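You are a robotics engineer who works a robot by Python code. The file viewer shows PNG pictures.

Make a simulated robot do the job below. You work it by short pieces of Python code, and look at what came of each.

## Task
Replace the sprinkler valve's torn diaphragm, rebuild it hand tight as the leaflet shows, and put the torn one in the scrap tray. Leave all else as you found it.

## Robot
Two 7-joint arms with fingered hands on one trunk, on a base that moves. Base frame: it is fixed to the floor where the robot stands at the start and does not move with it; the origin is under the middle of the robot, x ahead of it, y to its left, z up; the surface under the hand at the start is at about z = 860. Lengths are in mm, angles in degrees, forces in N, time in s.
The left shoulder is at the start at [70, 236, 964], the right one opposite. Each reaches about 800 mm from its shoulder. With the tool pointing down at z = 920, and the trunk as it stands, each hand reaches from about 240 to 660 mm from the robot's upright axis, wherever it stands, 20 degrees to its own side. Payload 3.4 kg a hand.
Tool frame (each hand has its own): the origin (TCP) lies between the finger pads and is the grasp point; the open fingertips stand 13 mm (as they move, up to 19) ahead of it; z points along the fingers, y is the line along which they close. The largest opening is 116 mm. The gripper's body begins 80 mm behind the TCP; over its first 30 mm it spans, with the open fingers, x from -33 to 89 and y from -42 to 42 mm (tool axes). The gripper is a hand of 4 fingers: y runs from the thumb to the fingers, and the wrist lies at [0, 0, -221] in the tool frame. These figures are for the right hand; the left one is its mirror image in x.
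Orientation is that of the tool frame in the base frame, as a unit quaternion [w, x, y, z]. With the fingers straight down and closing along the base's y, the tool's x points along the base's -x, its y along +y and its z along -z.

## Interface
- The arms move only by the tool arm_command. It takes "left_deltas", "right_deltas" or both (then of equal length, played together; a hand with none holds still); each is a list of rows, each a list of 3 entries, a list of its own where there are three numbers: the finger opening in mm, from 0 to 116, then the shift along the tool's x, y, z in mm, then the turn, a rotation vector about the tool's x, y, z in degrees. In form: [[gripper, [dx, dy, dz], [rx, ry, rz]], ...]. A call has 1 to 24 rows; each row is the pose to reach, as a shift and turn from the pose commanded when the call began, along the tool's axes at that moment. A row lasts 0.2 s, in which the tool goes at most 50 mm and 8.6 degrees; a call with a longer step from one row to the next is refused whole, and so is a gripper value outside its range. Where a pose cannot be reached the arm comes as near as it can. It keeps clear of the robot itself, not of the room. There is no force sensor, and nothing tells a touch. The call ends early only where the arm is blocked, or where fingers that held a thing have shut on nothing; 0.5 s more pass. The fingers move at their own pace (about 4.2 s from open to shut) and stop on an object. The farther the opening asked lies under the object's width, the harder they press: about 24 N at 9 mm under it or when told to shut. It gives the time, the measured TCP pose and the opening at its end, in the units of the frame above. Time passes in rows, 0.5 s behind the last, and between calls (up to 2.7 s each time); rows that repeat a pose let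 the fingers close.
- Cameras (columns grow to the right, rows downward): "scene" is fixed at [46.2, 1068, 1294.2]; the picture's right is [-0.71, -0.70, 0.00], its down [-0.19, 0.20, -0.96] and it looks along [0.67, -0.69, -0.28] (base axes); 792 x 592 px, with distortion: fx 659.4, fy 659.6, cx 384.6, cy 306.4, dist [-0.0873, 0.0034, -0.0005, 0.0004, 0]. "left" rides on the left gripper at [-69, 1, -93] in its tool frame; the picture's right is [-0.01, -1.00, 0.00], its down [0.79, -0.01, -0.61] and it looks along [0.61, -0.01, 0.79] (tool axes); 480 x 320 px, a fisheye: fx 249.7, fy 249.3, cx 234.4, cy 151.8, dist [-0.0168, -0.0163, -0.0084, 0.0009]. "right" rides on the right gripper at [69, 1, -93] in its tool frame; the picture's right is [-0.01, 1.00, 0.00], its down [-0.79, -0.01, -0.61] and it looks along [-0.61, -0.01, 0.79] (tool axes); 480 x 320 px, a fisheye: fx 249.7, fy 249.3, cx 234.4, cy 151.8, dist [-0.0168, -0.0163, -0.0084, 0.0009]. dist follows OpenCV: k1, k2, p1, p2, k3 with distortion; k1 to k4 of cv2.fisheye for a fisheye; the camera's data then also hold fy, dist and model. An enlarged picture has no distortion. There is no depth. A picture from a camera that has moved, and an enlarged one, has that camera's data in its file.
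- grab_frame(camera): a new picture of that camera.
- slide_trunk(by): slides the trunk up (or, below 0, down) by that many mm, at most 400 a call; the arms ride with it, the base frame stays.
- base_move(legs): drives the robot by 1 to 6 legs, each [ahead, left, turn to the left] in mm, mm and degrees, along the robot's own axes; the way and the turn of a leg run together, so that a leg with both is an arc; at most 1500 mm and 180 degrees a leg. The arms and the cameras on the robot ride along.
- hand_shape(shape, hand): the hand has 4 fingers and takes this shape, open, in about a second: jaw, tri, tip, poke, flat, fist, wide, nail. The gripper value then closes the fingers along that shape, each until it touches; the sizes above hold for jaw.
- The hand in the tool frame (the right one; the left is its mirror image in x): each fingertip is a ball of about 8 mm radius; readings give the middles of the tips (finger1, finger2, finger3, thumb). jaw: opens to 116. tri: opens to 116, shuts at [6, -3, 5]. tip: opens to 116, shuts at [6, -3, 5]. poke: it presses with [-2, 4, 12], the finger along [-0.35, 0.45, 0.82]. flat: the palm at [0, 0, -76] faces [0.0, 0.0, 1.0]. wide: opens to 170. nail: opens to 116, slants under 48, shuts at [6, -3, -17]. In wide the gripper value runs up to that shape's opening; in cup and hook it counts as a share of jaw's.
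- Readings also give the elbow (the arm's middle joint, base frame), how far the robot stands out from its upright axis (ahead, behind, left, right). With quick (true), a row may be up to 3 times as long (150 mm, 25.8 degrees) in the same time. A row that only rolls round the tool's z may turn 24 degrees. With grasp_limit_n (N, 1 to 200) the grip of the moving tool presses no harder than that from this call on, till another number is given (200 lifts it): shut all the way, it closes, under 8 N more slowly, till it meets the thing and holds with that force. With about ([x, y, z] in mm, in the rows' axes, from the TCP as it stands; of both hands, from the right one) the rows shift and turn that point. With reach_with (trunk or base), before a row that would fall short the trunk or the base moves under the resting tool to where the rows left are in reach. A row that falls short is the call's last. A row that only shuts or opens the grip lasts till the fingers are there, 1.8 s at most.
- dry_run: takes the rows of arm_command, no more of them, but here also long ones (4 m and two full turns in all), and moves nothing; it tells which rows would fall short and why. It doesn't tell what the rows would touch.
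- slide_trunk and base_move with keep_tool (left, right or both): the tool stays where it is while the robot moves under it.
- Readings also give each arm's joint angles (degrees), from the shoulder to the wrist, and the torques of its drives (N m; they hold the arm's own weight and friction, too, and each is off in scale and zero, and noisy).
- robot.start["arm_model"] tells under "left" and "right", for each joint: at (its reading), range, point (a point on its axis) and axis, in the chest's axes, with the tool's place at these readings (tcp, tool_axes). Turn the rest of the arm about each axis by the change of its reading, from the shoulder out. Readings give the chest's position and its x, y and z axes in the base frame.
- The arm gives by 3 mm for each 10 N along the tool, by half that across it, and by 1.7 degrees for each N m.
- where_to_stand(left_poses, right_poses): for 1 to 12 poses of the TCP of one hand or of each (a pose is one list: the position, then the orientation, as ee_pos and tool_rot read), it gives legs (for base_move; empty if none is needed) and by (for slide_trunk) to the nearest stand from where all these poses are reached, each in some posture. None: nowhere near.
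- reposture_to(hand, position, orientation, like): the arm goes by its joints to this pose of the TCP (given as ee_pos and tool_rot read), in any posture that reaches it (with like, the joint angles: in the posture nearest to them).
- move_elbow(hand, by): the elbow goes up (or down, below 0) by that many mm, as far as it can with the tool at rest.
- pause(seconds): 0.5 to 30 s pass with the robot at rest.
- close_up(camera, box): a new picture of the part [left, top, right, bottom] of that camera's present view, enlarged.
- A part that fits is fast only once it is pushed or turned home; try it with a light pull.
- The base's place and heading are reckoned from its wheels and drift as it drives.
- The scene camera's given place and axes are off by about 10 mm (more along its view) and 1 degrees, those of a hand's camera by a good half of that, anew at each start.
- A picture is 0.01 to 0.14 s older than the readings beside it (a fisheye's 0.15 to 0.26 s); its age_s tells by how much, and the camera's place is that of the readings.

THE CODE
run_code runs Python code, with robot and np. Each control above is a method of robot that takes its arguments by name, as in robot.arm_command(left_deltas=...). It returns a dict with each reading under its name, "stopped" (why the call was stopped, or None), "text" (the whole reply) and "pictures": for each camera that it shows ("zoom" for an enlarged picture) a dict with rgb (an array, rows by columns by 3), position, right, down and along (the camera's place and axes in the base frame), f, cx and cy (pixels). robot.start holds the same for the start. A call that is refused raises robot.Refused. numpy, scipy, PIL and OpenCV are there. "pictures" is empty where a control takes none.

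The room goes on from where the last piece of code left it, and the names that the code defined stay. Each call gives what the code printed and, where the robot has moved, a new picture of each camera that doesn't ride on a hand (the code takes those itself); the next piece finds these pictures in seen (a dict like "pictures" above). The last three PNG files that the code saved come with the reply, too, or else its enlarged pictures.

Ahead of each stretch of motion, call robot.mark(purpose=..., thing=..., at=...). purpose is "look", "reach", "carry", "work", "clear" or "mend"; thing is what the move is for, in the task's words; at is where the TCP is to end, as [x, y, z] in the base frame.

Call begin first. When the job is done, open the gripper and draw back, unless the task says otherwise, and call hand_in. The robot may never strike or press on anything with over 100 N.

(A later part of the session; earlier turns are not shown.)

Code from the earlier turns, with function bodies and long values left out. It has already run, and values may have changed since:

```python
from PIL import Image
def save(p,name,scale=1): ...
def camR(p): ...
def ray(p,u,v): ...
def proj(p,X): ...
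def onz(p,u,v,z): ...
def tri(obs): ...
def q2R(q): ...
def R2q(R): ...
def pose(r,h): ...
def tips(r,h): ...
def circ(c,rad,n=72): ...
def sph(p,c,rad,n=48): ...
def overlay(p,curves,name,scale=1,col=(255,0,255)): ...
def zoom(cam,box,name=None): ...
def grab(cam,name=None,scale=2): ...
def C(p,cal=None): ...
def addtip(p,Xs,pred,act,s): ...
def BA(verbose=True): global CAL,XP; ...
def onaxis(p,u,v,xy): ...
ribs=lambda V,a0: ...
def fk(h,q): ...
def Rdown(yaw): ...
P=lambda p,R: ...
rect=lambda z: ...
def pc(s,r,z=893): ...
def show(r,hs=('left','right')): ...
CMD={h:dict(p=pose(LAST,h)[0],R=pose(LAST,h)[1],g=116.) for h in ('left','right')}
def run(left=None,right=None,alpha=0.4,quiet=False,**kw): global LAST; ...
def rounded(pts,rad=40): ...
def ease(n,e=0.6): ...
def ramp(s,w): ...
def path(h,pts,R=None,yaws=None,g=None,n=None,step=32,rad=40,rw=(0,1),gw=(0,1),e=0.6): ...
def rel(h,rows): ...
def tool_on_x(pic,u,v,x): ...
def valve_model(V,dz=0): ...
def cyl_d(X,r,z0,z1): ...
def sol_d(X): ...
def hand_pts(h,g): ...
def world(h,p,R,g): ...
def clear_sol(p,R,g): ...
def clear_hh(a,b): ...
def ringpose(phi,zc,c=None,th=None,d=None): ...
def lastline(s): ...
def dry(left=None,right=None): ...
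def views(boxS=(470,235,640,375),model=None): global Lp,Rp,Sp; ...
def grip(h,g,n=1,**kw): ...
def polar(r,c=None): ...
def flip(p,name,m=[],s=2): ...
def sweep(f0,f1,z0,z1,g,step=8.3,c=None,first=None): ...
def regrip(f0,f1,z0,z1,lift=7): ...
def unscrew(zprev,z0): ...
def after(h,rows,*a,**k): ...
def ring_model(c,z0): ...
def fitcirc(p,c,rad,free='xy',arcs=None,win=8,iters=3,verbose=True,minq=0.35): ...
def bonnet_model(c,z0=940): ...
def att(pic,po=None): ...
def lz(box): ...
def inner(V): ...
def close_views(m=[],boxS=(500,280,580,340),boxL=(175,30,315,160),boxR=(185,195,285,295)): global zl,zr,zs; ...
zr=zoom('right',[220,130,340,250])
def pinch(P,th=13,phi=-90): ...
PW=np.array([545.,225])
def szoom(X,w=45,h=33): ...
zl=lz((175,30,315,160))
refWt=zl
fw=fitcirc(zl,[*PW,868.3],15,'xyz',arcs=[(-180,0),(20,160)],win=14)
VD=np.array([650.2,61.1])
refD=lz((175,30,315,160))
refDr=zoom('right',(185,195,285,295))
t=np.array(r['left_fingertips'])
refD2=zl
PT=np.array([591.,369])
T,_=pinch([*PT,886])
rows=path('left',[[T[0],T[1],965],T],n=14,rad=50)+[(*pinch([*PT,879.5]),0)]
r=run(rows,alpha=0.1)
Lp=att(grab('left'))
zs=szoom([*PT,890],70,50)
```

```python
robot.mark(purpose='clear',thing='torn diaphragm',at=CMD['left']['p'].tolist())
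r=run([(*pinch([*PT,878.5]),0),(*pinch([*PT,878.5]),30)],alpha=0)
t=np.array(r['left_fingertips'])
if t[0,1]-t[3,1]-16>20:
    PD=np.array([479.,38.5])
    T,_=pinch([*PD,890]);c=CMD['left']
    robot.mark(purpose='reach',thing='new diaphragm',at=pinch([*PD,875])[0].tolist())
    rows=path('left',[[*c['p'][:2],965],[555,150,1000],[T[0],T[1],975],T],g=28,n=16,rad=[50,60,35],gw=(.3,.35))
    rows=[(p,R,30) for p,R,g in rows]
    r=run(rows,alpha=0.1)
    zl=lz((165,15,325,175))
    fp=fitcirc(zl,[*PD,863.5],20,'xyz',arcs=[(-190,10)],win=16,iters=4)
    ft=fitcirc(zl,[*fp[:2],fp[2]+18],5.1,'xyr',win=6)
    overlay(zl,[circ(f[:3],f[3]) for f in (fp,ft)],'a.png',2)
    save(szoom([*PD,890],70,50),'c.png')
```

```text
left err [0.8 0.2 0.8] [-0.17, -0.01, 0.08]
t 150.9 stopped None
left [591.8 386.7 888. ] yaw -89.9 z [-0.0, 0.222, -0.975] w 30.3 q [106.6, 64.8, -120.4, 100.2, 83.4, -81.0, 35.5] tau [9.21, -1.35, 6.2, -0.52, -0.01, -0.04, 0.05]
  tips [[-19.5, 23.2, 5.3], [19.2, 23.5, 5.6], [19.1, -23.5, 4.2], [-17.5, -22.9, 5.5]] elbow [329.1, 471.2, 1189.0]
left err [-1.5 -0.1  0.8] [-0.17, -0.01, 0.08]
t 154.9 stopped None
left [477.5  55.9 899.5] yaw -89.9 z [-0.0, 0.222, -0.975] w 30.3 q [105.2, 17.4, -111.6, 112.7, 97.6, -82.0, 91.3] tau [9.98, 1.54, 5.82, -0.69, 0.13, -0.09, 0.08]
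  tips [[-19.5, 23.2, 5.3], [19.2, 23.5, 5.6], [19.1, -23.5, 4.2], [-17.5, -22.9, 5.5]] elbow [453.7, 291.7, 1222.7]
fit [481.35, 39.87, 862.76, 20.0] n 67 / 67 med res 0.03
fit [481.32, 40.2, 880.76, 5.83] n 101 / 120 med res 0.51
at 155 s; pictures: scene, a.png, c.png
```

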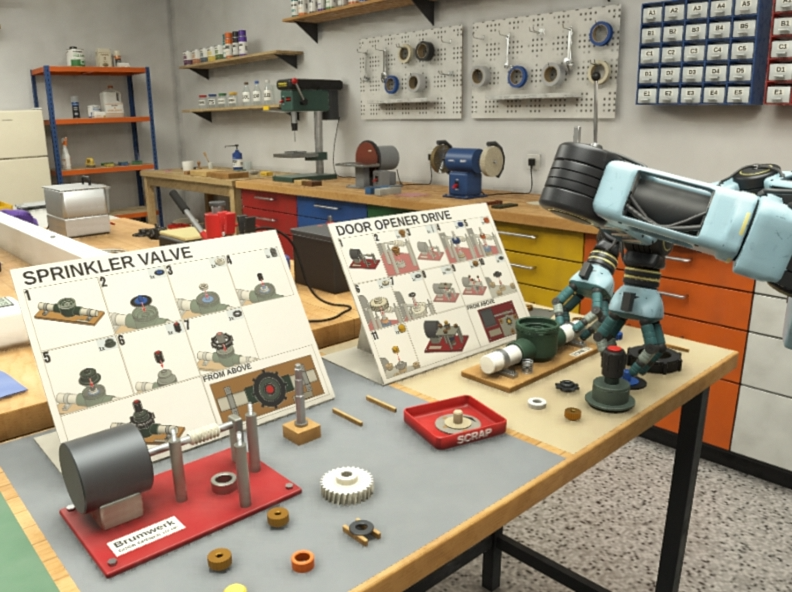

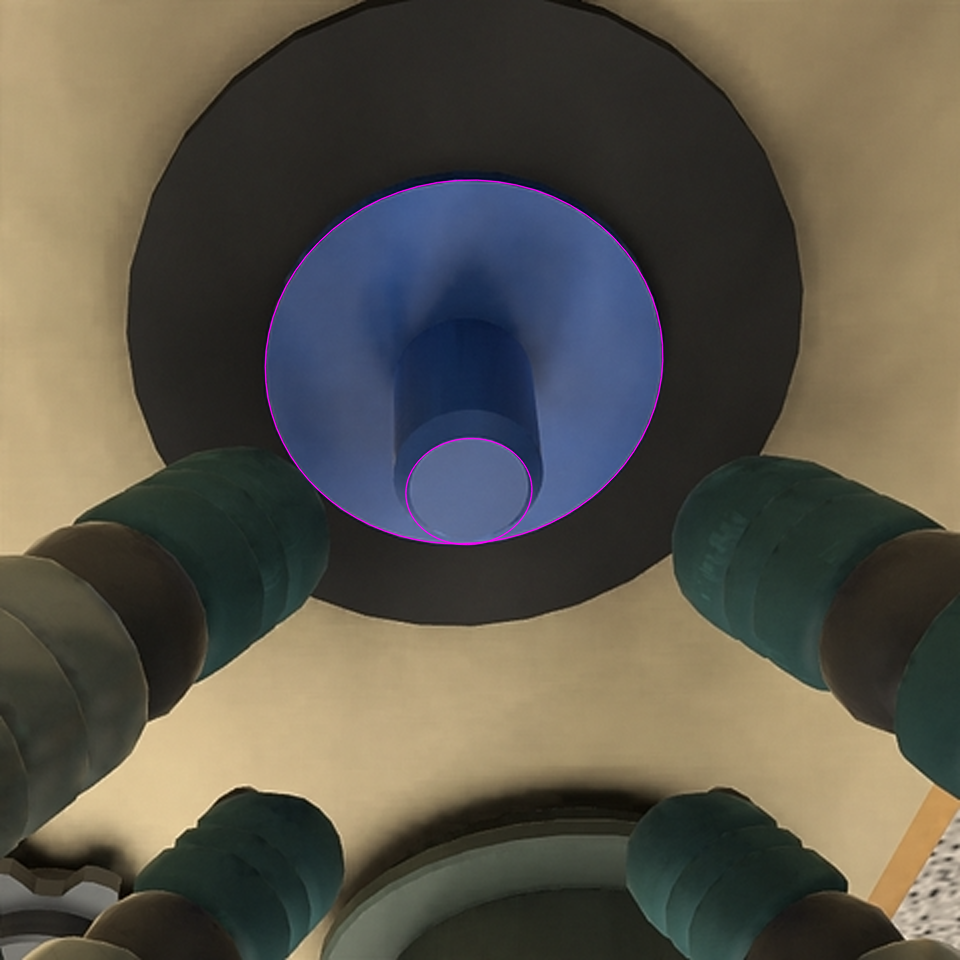

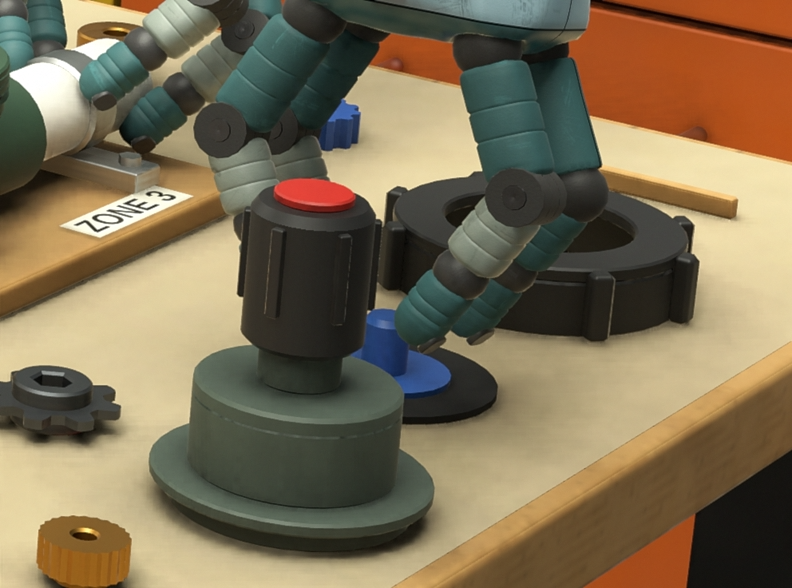

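```python
PD=np.array([481.3,39.9])
robot.mark(purpose='reach',thing='new diaphragm',at=pinch([*PD,874.7])[0].tolist())
rows=[(*pinch([*PD,z]),30) for z in (883,877,874.7)]+[(*pinch([*PD,874.7]),0)]
r=run(rows,alpha=0)
zl=lz((175,30,315,160));fp=fitcirc(zl,[*PD,862.8],20,'xyz',arcs=[(-170,-10)],win=10)
t=np.array(r['left_fingertips'])
if not r['stopped'] and 6<t[0,1]-t[3,1]-16<15:
    VB=np.array([650.,62.])
    T,_=pinch([*VB,964]);c=CMD['left']
    robot.mark(purpose='carry',thing='new diaphragm into the valve body',at=pinch([*VB,945.3])[0].tolist())
    r=run(path('left',[[*c['p'][:2],995],[T[0],T[1],1000],T],n=13,rad=[60,22]),alpha=0.1)
close_views(boxS=(500,275,580,340),boxR=(175,190,295,310),boxL=(150,0,340,190))
```

```text
left err [-1.1 -1.6 -0.7] [-0.17, -0.01, 0.08]
t 159.2 stopped None
left [480.2  55.8 882.7] yaw -89.9 z [-0.0, 0.222, -0.975] w 13.0 q [104.0, 16.8, -114.0, 111.9, 95.8, -79.7, 91.2] tau [9.89, 1.58, 4.69, -0.46, 0.15, -0.25, 0.12]
  tips [[-19.2, 17.1, 5.1], [18.9, 5.1, 3.8], [19.5, -4.5, 4.2], [-19.1, -19.8, 4.5]] elbow [457.0, 292.2, 1218.0]
fit [480.21, 39.68, 863.81, 20.0] n 54 / 54 med res 0.19
at 159 s; pictures: scene, a.png, b.png, c.png
```

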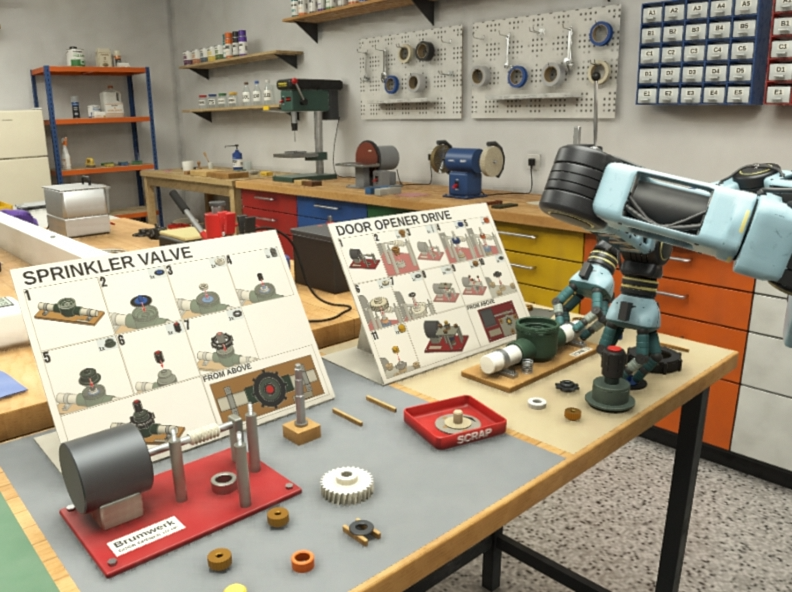

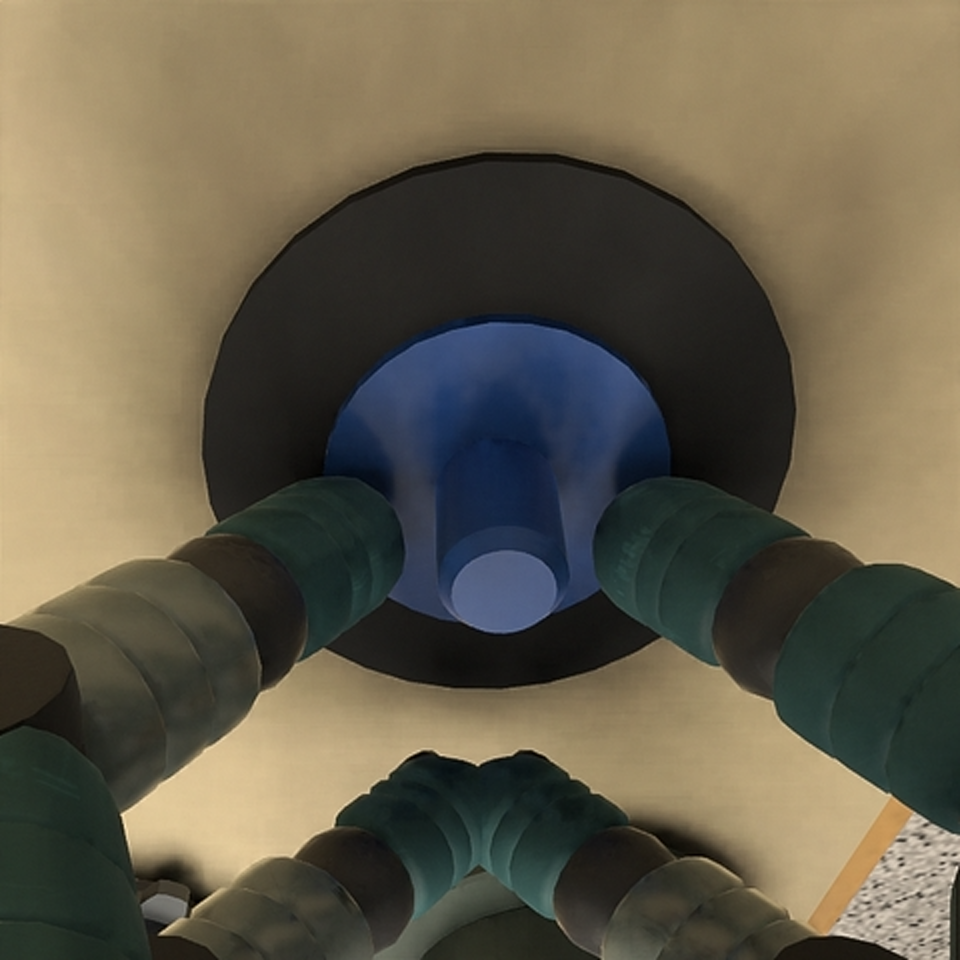

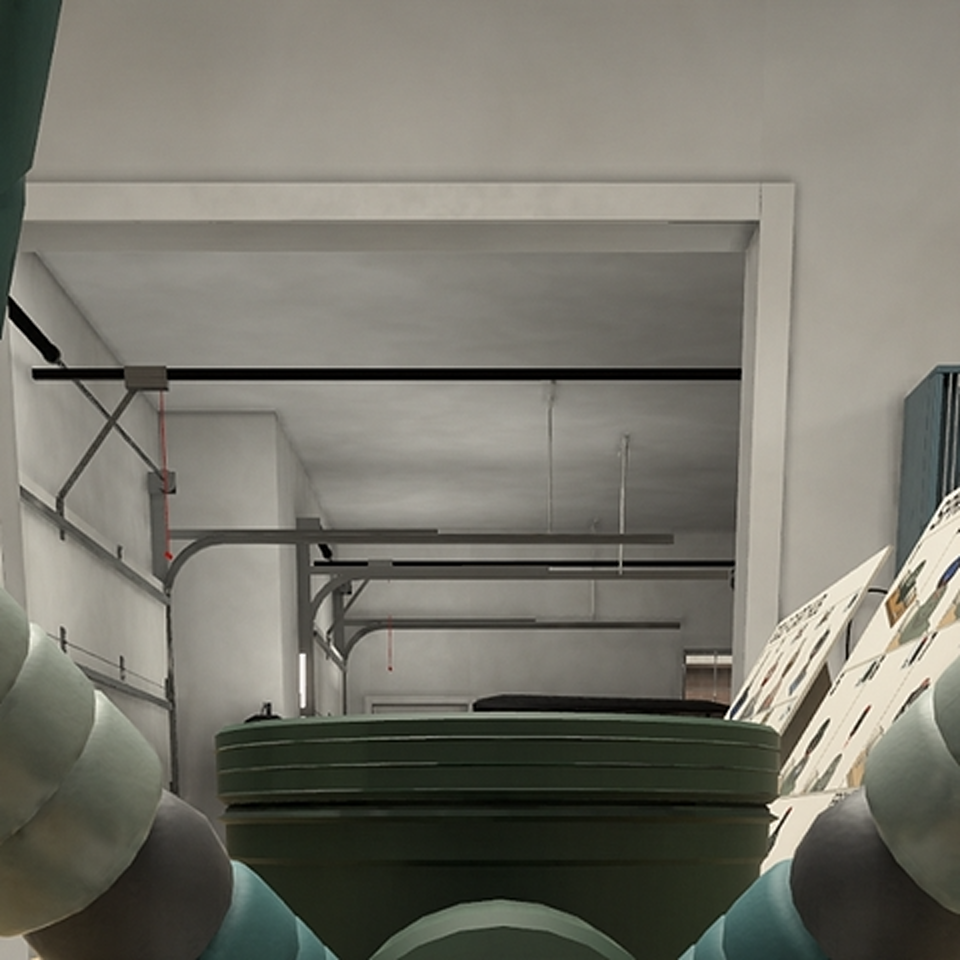

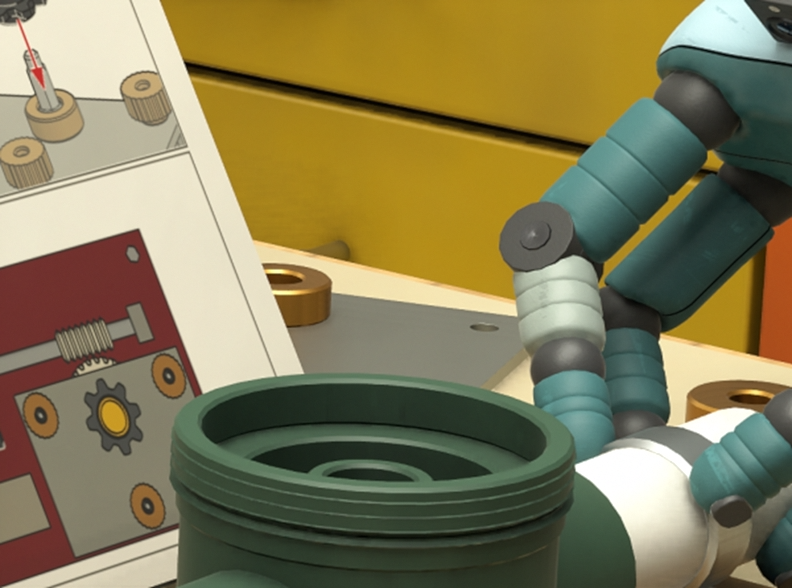

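```python
PD=np.array([480.5,39.6])
robot.mark(purpose='mend',thing='new diaphragm',at=pinch([*PD,876.8])[0].tolist())
c=CMD['left']
rows=[(c['p'],c['R'],25),(*pinch([*PD,876.8]),25),(*pinch([*PD,876.8]),0)]
r=run(rows,alpha=0)
zl=lz((175,30,315,160));fp=fitcirc(zl,[*PD,863.5],20,'xyz',arcs=[(-170,-10)],win=10)
overlay(zl,[circ(fp[:3],20)],'a.png',2)
```

```text
left err [-0.8 -0.1 -0.4] [-0.17, -0.01, 0.08]
t 162.3 stopped None
left [479.7  57.  885.1] yaw -89.9 z [-0.0, 0.222, -0.975] w 6.2 q [104.2, 17.0, -113.8, 112.1, 96.1, -79.9, 91.3] tau [9.85, 1.09, 5.77, -0.71, 0.14, -0.05, 0.07]
  tips [[-18.7, 11.6, 4.5], [18.9, 5.1, 3.8], [18.9, -3.9, 4.8], [-17.6, -10.2, 2.7]] elbow [452.4, 291.3, 1217.2]
fit [481.27, 37.9, 864.98, 20.0] n 54 / 54 med res 0.40
at 162 s; pictures: scene, a.png
```

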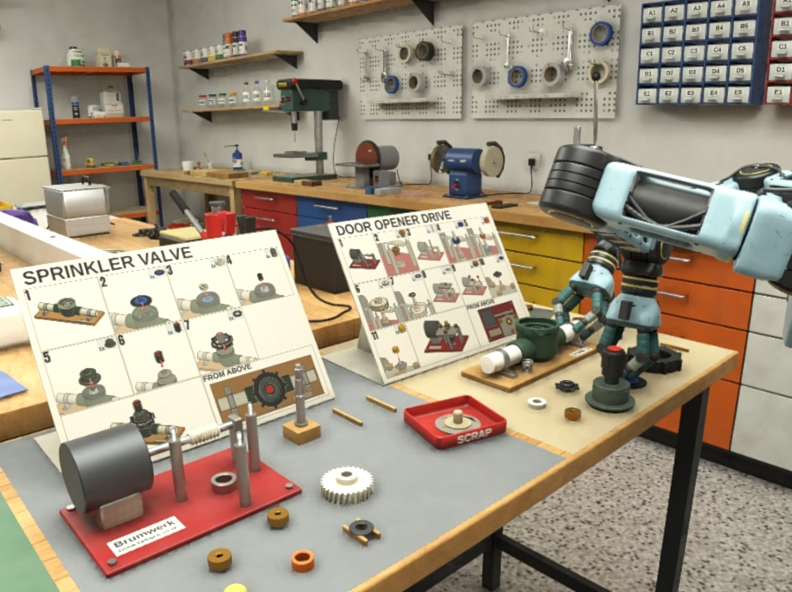

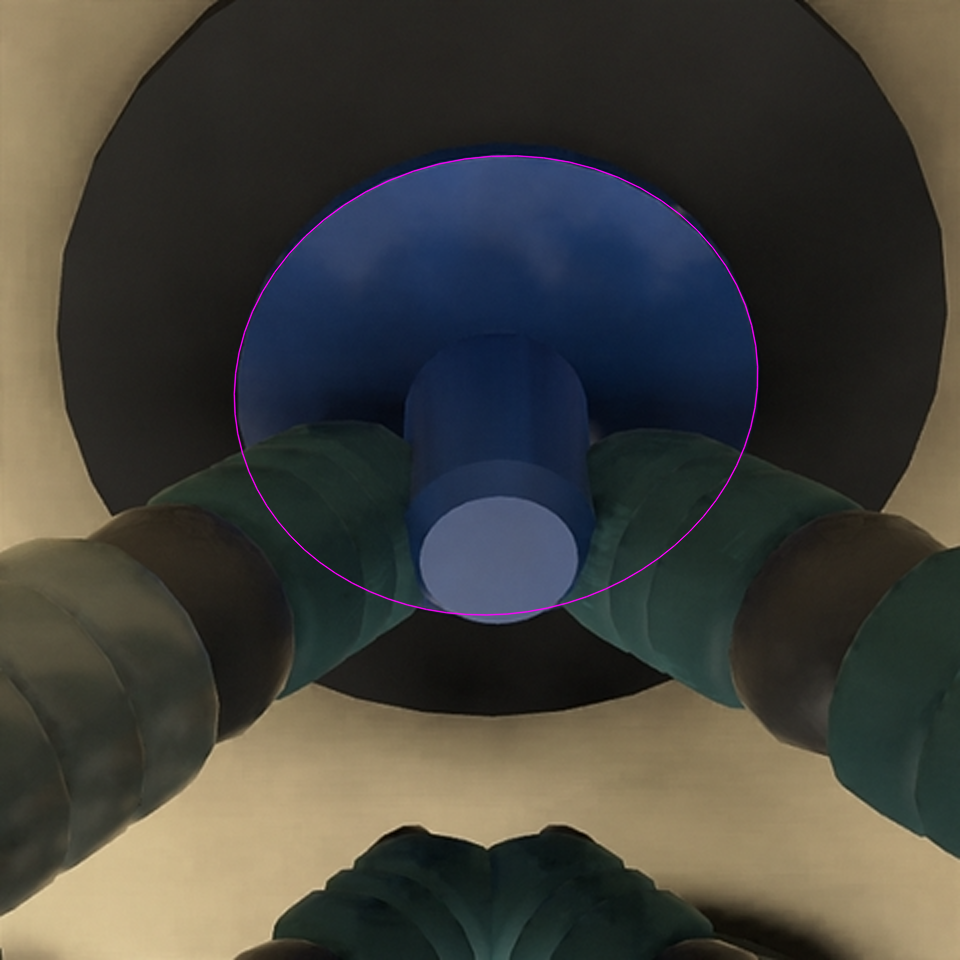

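```python
def dia_fit(c,z,name=None,pic=None):
    pic=pic or lz((150,0,340,190))
    a=fitcirc(pic,[*c,z-2.2],33.8,'xyz',arcs=[(-190,-150),(-30,10),(65,115)],win=8,iters=4)
    b=fitcirc(pic,[*a[:2],a[2]+2.2],20,'xy',arcs=[(-170,-10)],win=4)
    t=fitcirc(pic,[*a[:2],a[2]+20.2],5.5,'xyr',win=5)
    p,R=pic['tcp'];print('pinch at',p+R@[-19,0,4])
    if name: overlay(pic,[circ(f[:3],f[3]) for f in (a,b,t)],name,2)
    return a,b,t
dia_fit([481,38.5],863.5,'a.png');dia_fit([649.4,62],968.5,'b.png',refD2)
```

```text
fit [480.95, 38.18, 862.93, 33.8] n 45 / 45 med res 0.48
fit [481.34, 37.79, 865.13, 20.0] n 54 / 54 med res 0.26
fit [481.78, 37.51, 883.13, 5.55] n 120 / 120 med res 0.24
pinch at [480.5  39.5 877.3]
fit [649.31, 62.09, 966.82, 33.8] n 41 / 45 med res 0.23
fit [649.43, 61.98, 969.02, 20.0] n 53 / 54 med res 0.25
fit [649.51, 61.8, 987.02, 5.53] n 118 / 120 med res 0.01
pinch at [649.5  60.9 980.4]
at 162 s; pictures: a.png, b.png
```

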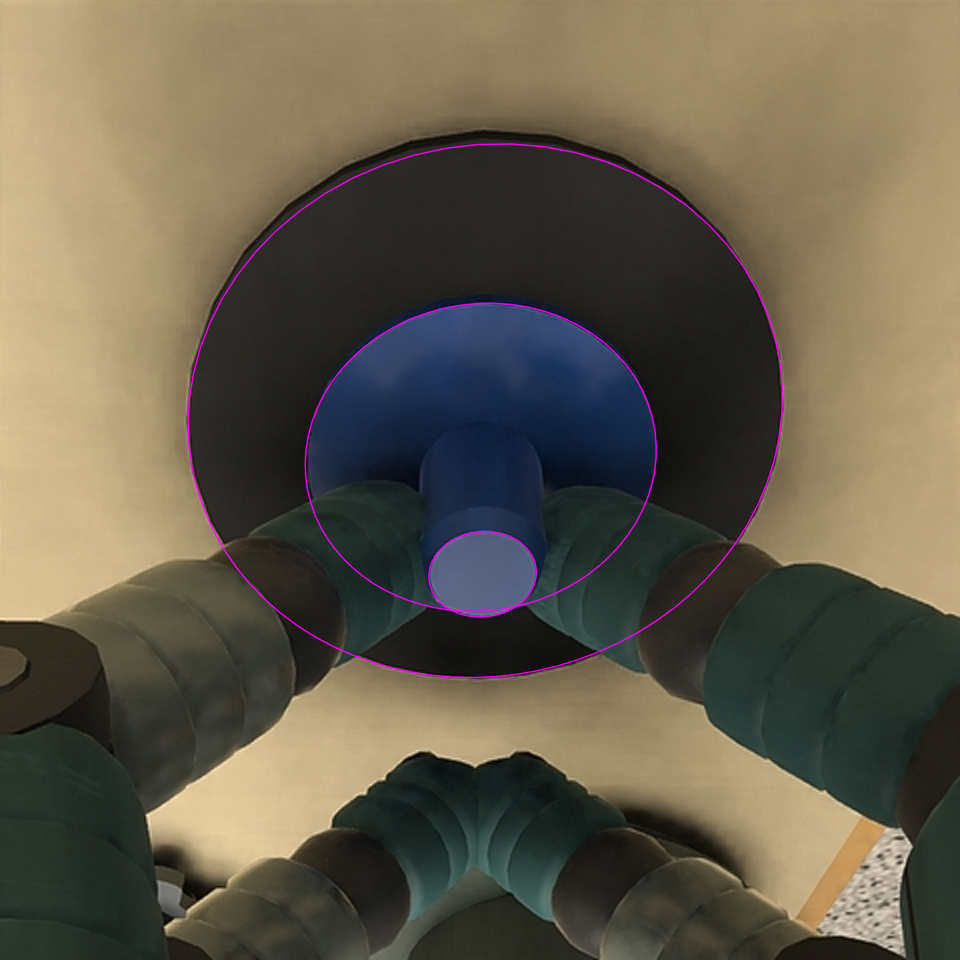

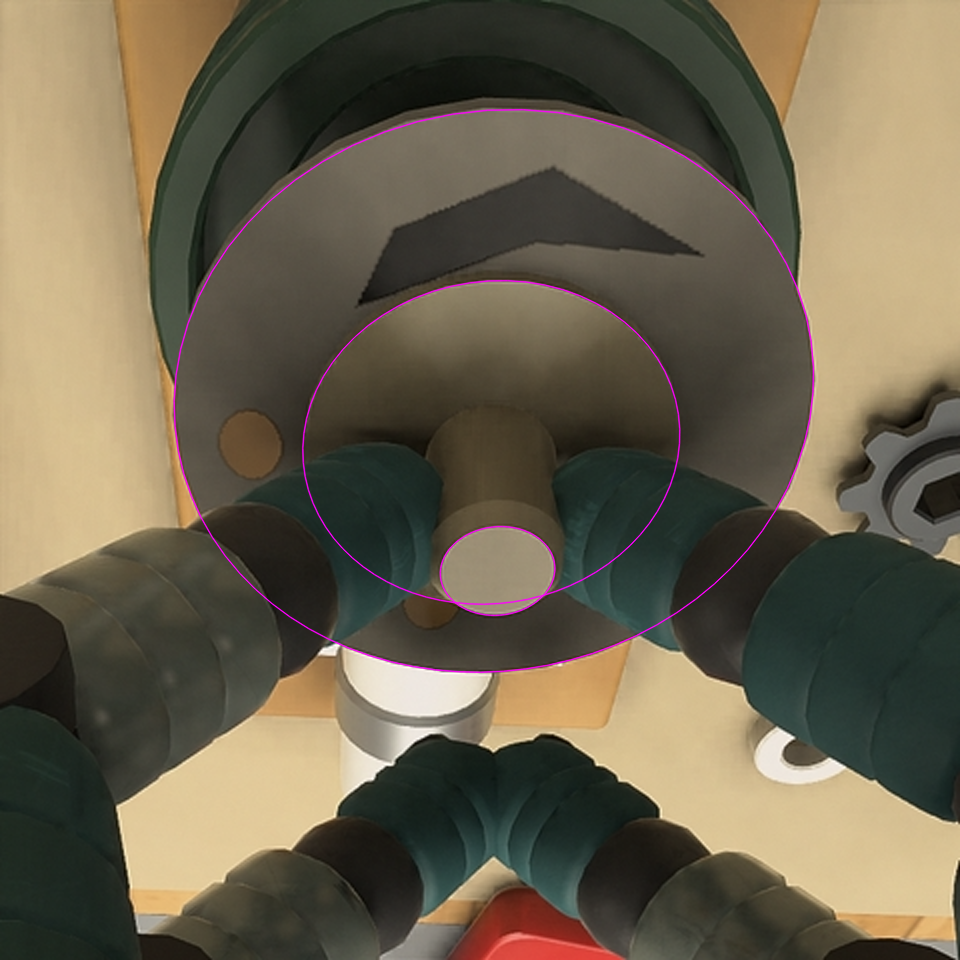

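```python
VB=np.array([649.5,63.5])
robot.mark(purpose='carry',thing='new diaphragm into the valve body',at=pinch([*VB,946])[0].tolist())
r=run([(*pinch([*PD,z]),0) for z in (881,892,910)],alpha=0.1)
a,b,t=dia_fit([481,38],898)
if not r['stopped'] and abs(t[1]-37.6)<1.2 and abs(t[3]-5.55)<.15:
    T,_=pinch([*VB,964]);c=CMD['left']
    r=run(path('left',[[*c['p'][:2],995],[T[0],T[1],1000],T],n=11,rad=[55,22]),alpha=0.1)
close_views(boxS=(500,275,580,340),boxR=(175,190,295,310),boxL=(150,0,340,190))
```

```text
left err [-0.6  0.9 -0.5] [-0.17, -0.01, 0.08]
t 163.5 stopped None
left [479.9  58.  918.2] yaw -89.9 z [-0.0, 0.222, -0.975] w 6.2 q [107.1, 18.5, -110.3, 112.9, 99.8, -83.4, 90.0] tau [9.98, 0.7, 5.88, -1.25, 0.18, -0.17, 0.06]
  tips [[-18.7, 11.6, 4.5], [18.9, 5.1, 3.8], [18.9, -3.9, 4.8], [-17.6, -10.2, 2.7]] elbow [450.6, 294.5, 1230.5]
fit [480.73, 38.26, 895.98, 33.8] n 37 / 45 med res 0.50
fit [481.2, 37.92, 898.18, 20.0] n 54 / 54 med res 0.26
fit [481.79, 37.65, 916.18, 5.56] n 120 / 120 med res 0.25
pinch at [480.4  39.6 910.4]
left err [ 1.9 -0.6 -2.5] [-0.15, -0.01, 0.07]
t 166.4 stopped None
left [651.4  80.4 970.2] yaw -89.9 z [-0.0, 0.222, -0.975] w 6.2 q [105.4, 12.4, -107.8, 72.3, 101.7, -92.1, 56.7] tau [12.56, 1.61, 5.48, -1.42, -0.04, 0.0, 0.11]
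  tips [[-18.7, 11.6, 4.5], [18.9, 5.1, 3.8], [18.9, -3.9, 4.8], [-17.6, -10.2, 2.7]] elbow [456.6, 266.8, 1226.3]
at 166 s; pictures: scene, a.png, b.png, c.png
```

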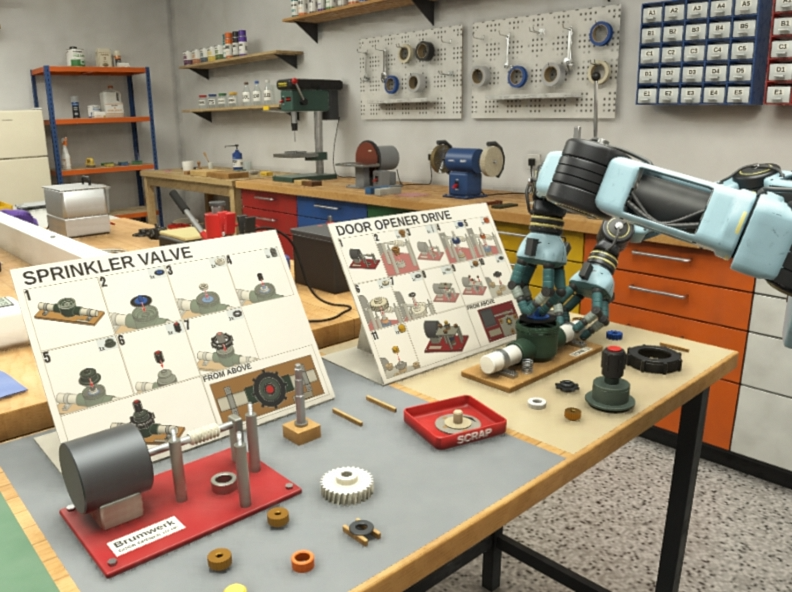

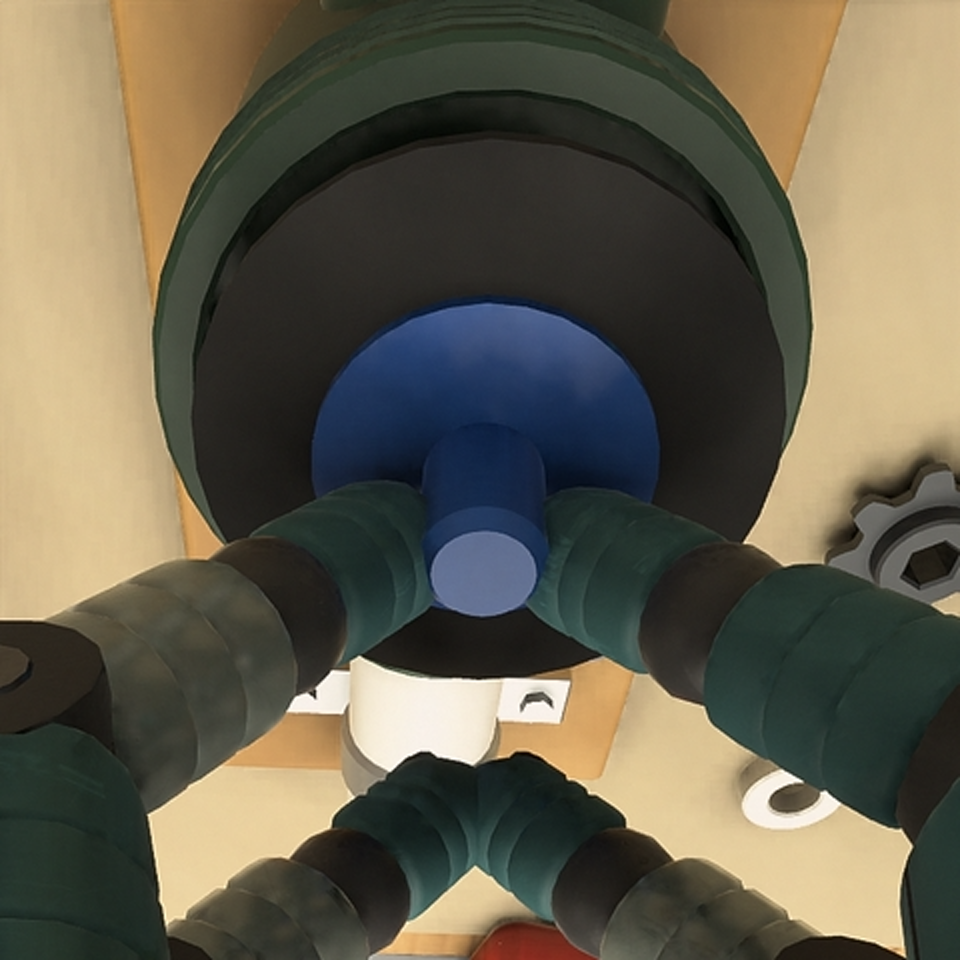

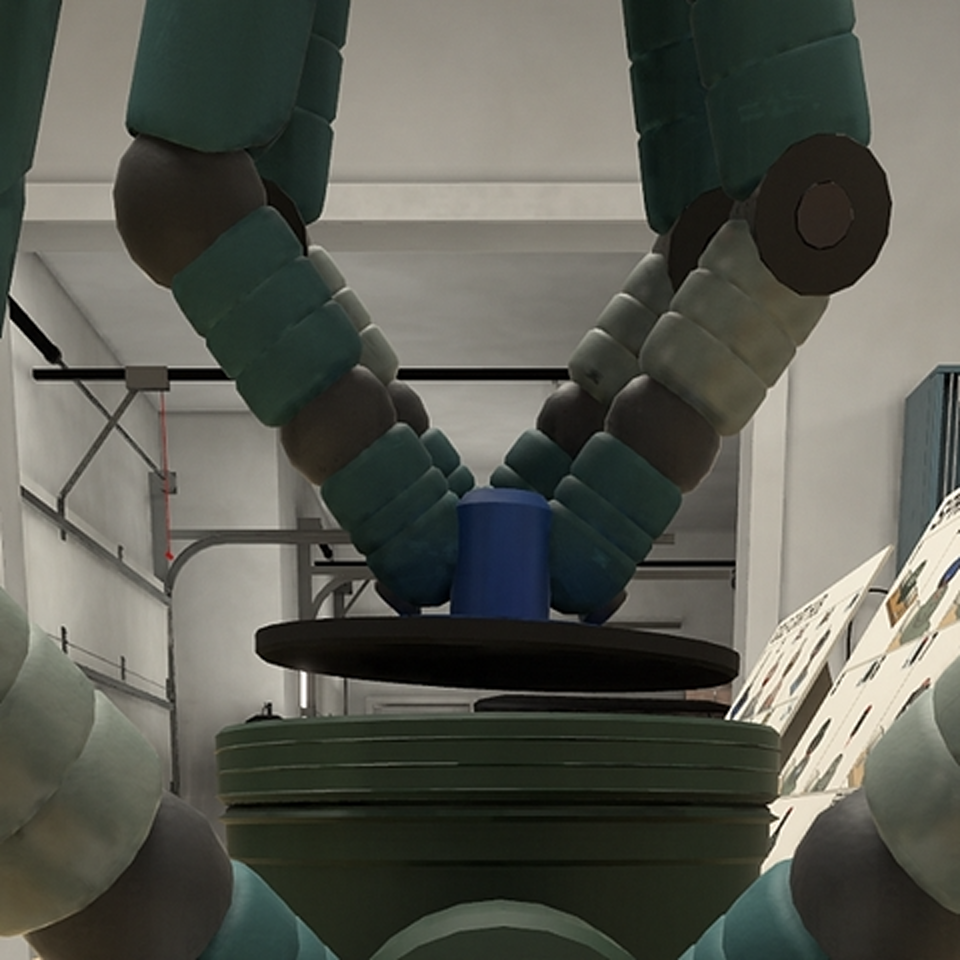

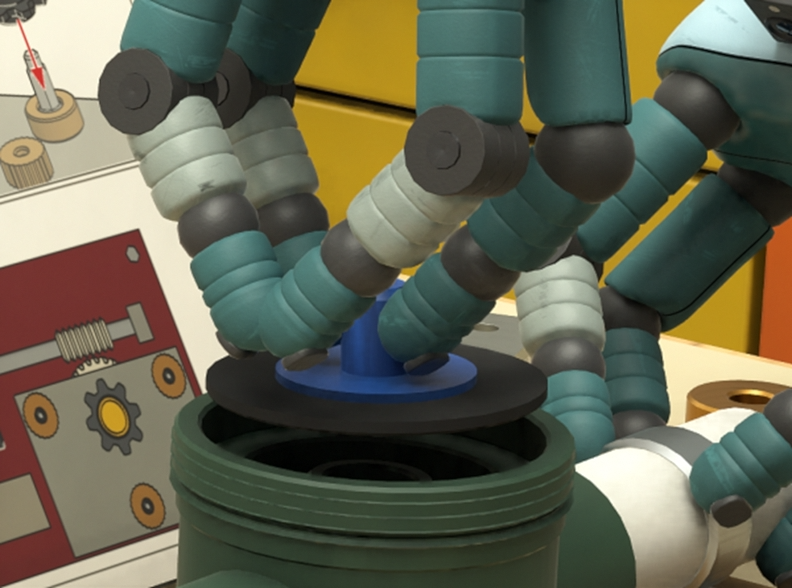

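```python
def nudge(ds,g=None,alpha=0,**kw):
    c=CMD['left'];return run([(c['p']+np.array(d,float),c['R'],c['g'] if g is None else g) for d in ds],alpha=alpha,**kw)
r=nudge([[.2,0,-4],[.3,0,-7.5]])
close_views(boxS=(500,275,580,340),boxR=(175,190,295,310),boxL=(150,0,340,190))
```

```text
left err [ 0.8 -0.4 -1.3] [-0.14, -0.01, 0.07]
t 167.4 stopped None
left [650.8  80.5 963.6] yaw -89.9 z [-0.0, 0.222, -0.975] w 6.2 q [104.6, 12.4, -108.1, 72.3, 101.1, -91.4, 56.8] tau [12.7, 1.55, 5.64, -1.61, 0.05, -0.06, 0.07]
  tips [[-18.7, 11.6, 4.5], [18.9, 5.1, 3.8], [18.9, -3.9, 4.8], [-17.6, -10.2, 2.7]] elbow [455.7, 265.9, 1220.4]
at 167 s; pictures: scene, a.png, b.png, c.png
```

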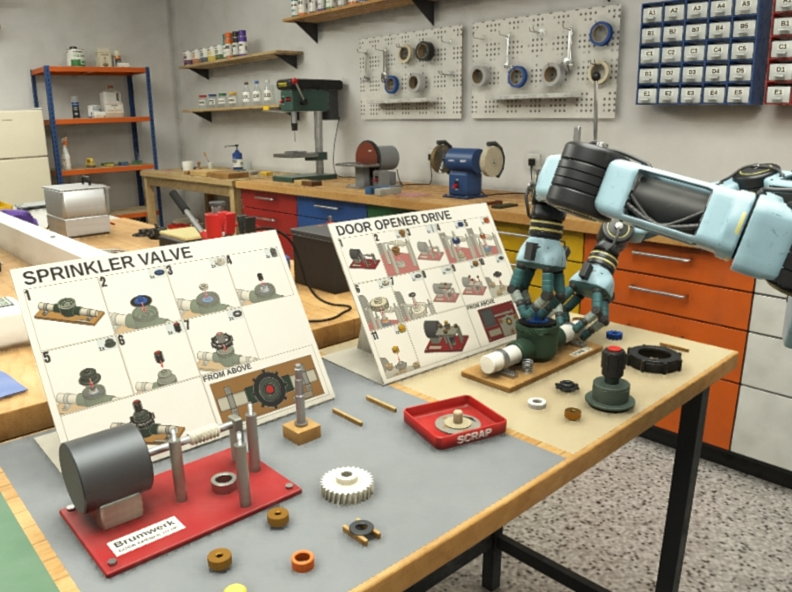

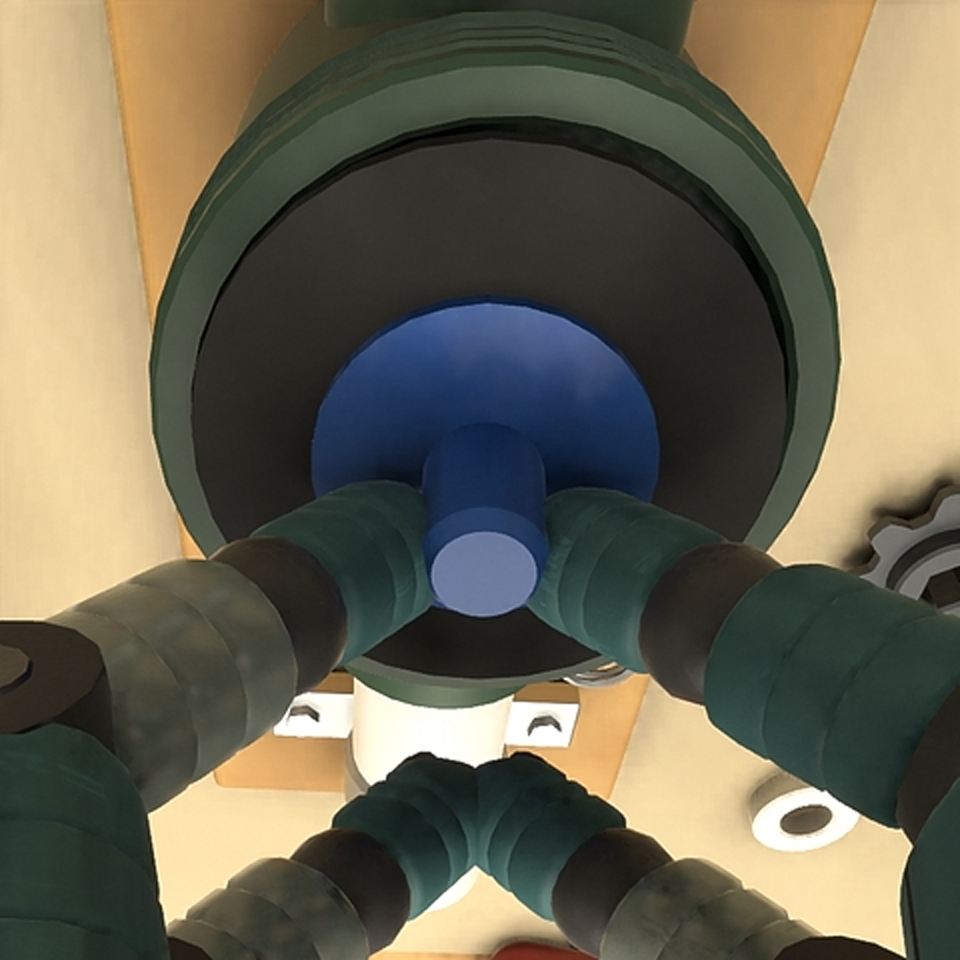

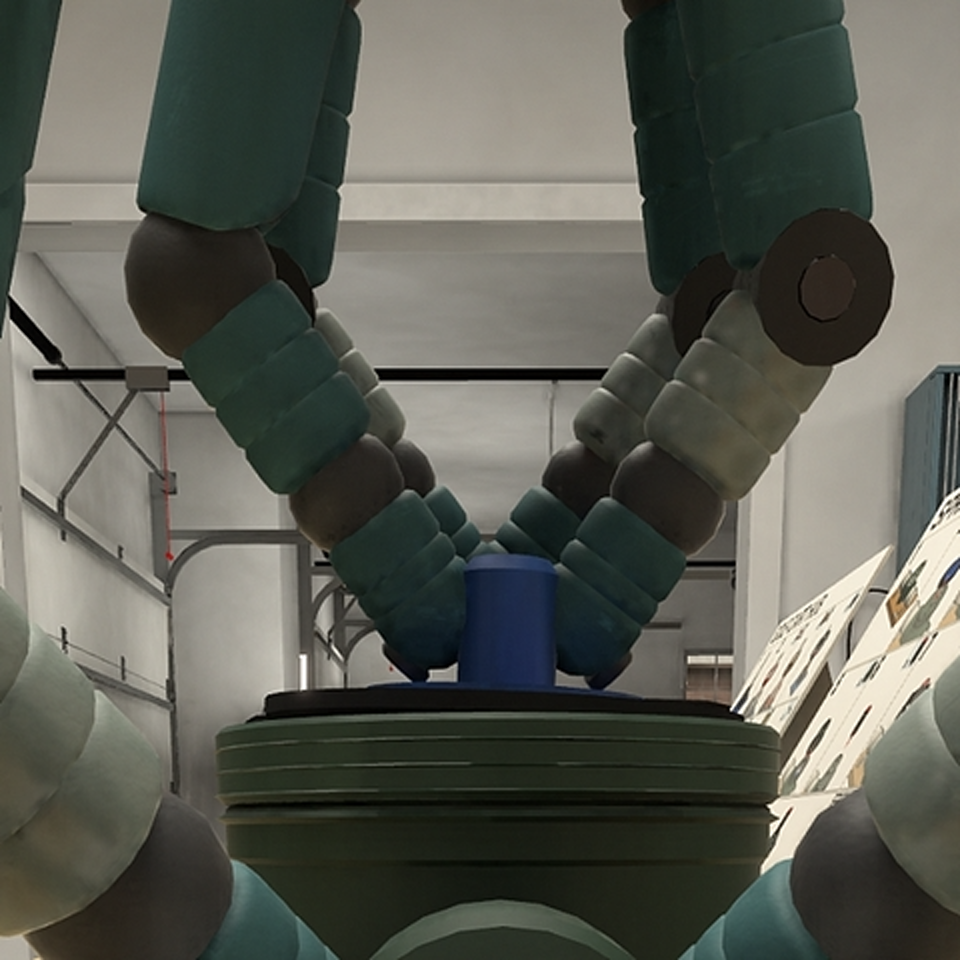

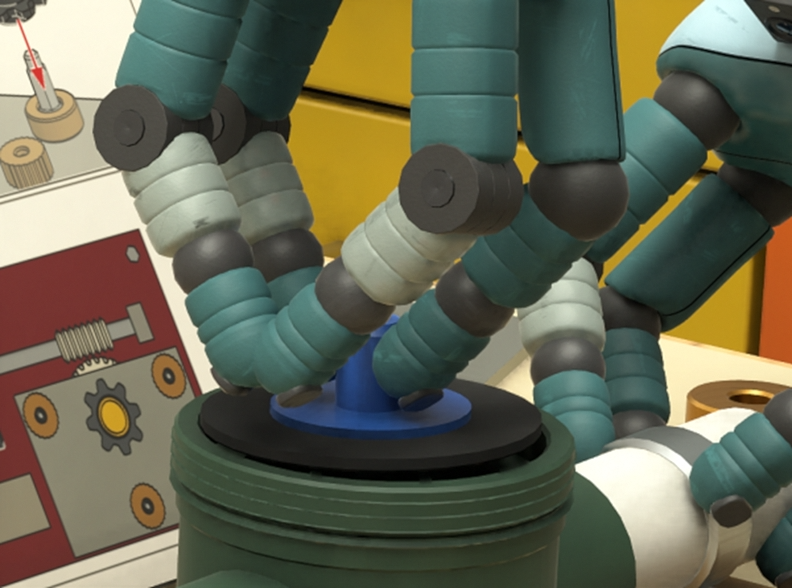

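```python
r=nudge([[-.7,-.1,-2],[-.7,-.1,-6],[-.7,-.1,-9.5],[-.7,-.1,-11.3]])
close_views()
im=np.hstack([overlay(C(refDr),[],None)[::-1,::-1],overlay(C(zr),[],None)[::-1,::-1]]);Image.fromarray(im).resize((1440,720)).save('b.png')
```

```text
left err [ 0.3  0.3 -0. ] [-0.14, -0.03, 0.23]
t 168.9 stopped None
left [649.6  81.1 953.6] yaw -89.8 z [-0.0, 0.222, -0.975] w 6.0 q [103.6, 12.4, -108.4, 72.7, 100.3, -90.4, 57.4] tau [12.08, 1.1, 5.52, -1.21, 0.2, 0.07, 0.04]
  tips [[-18.7, 11.6, 4.5], [18.9, 5.1, 3.8], [18.9, -3.9, 4.8], [-17.3, -11.0, 3.1]] elbow [457.5, 265.8, 1216.7]
at 169 s; pictures: scene, a.png, c.png, b.png
```

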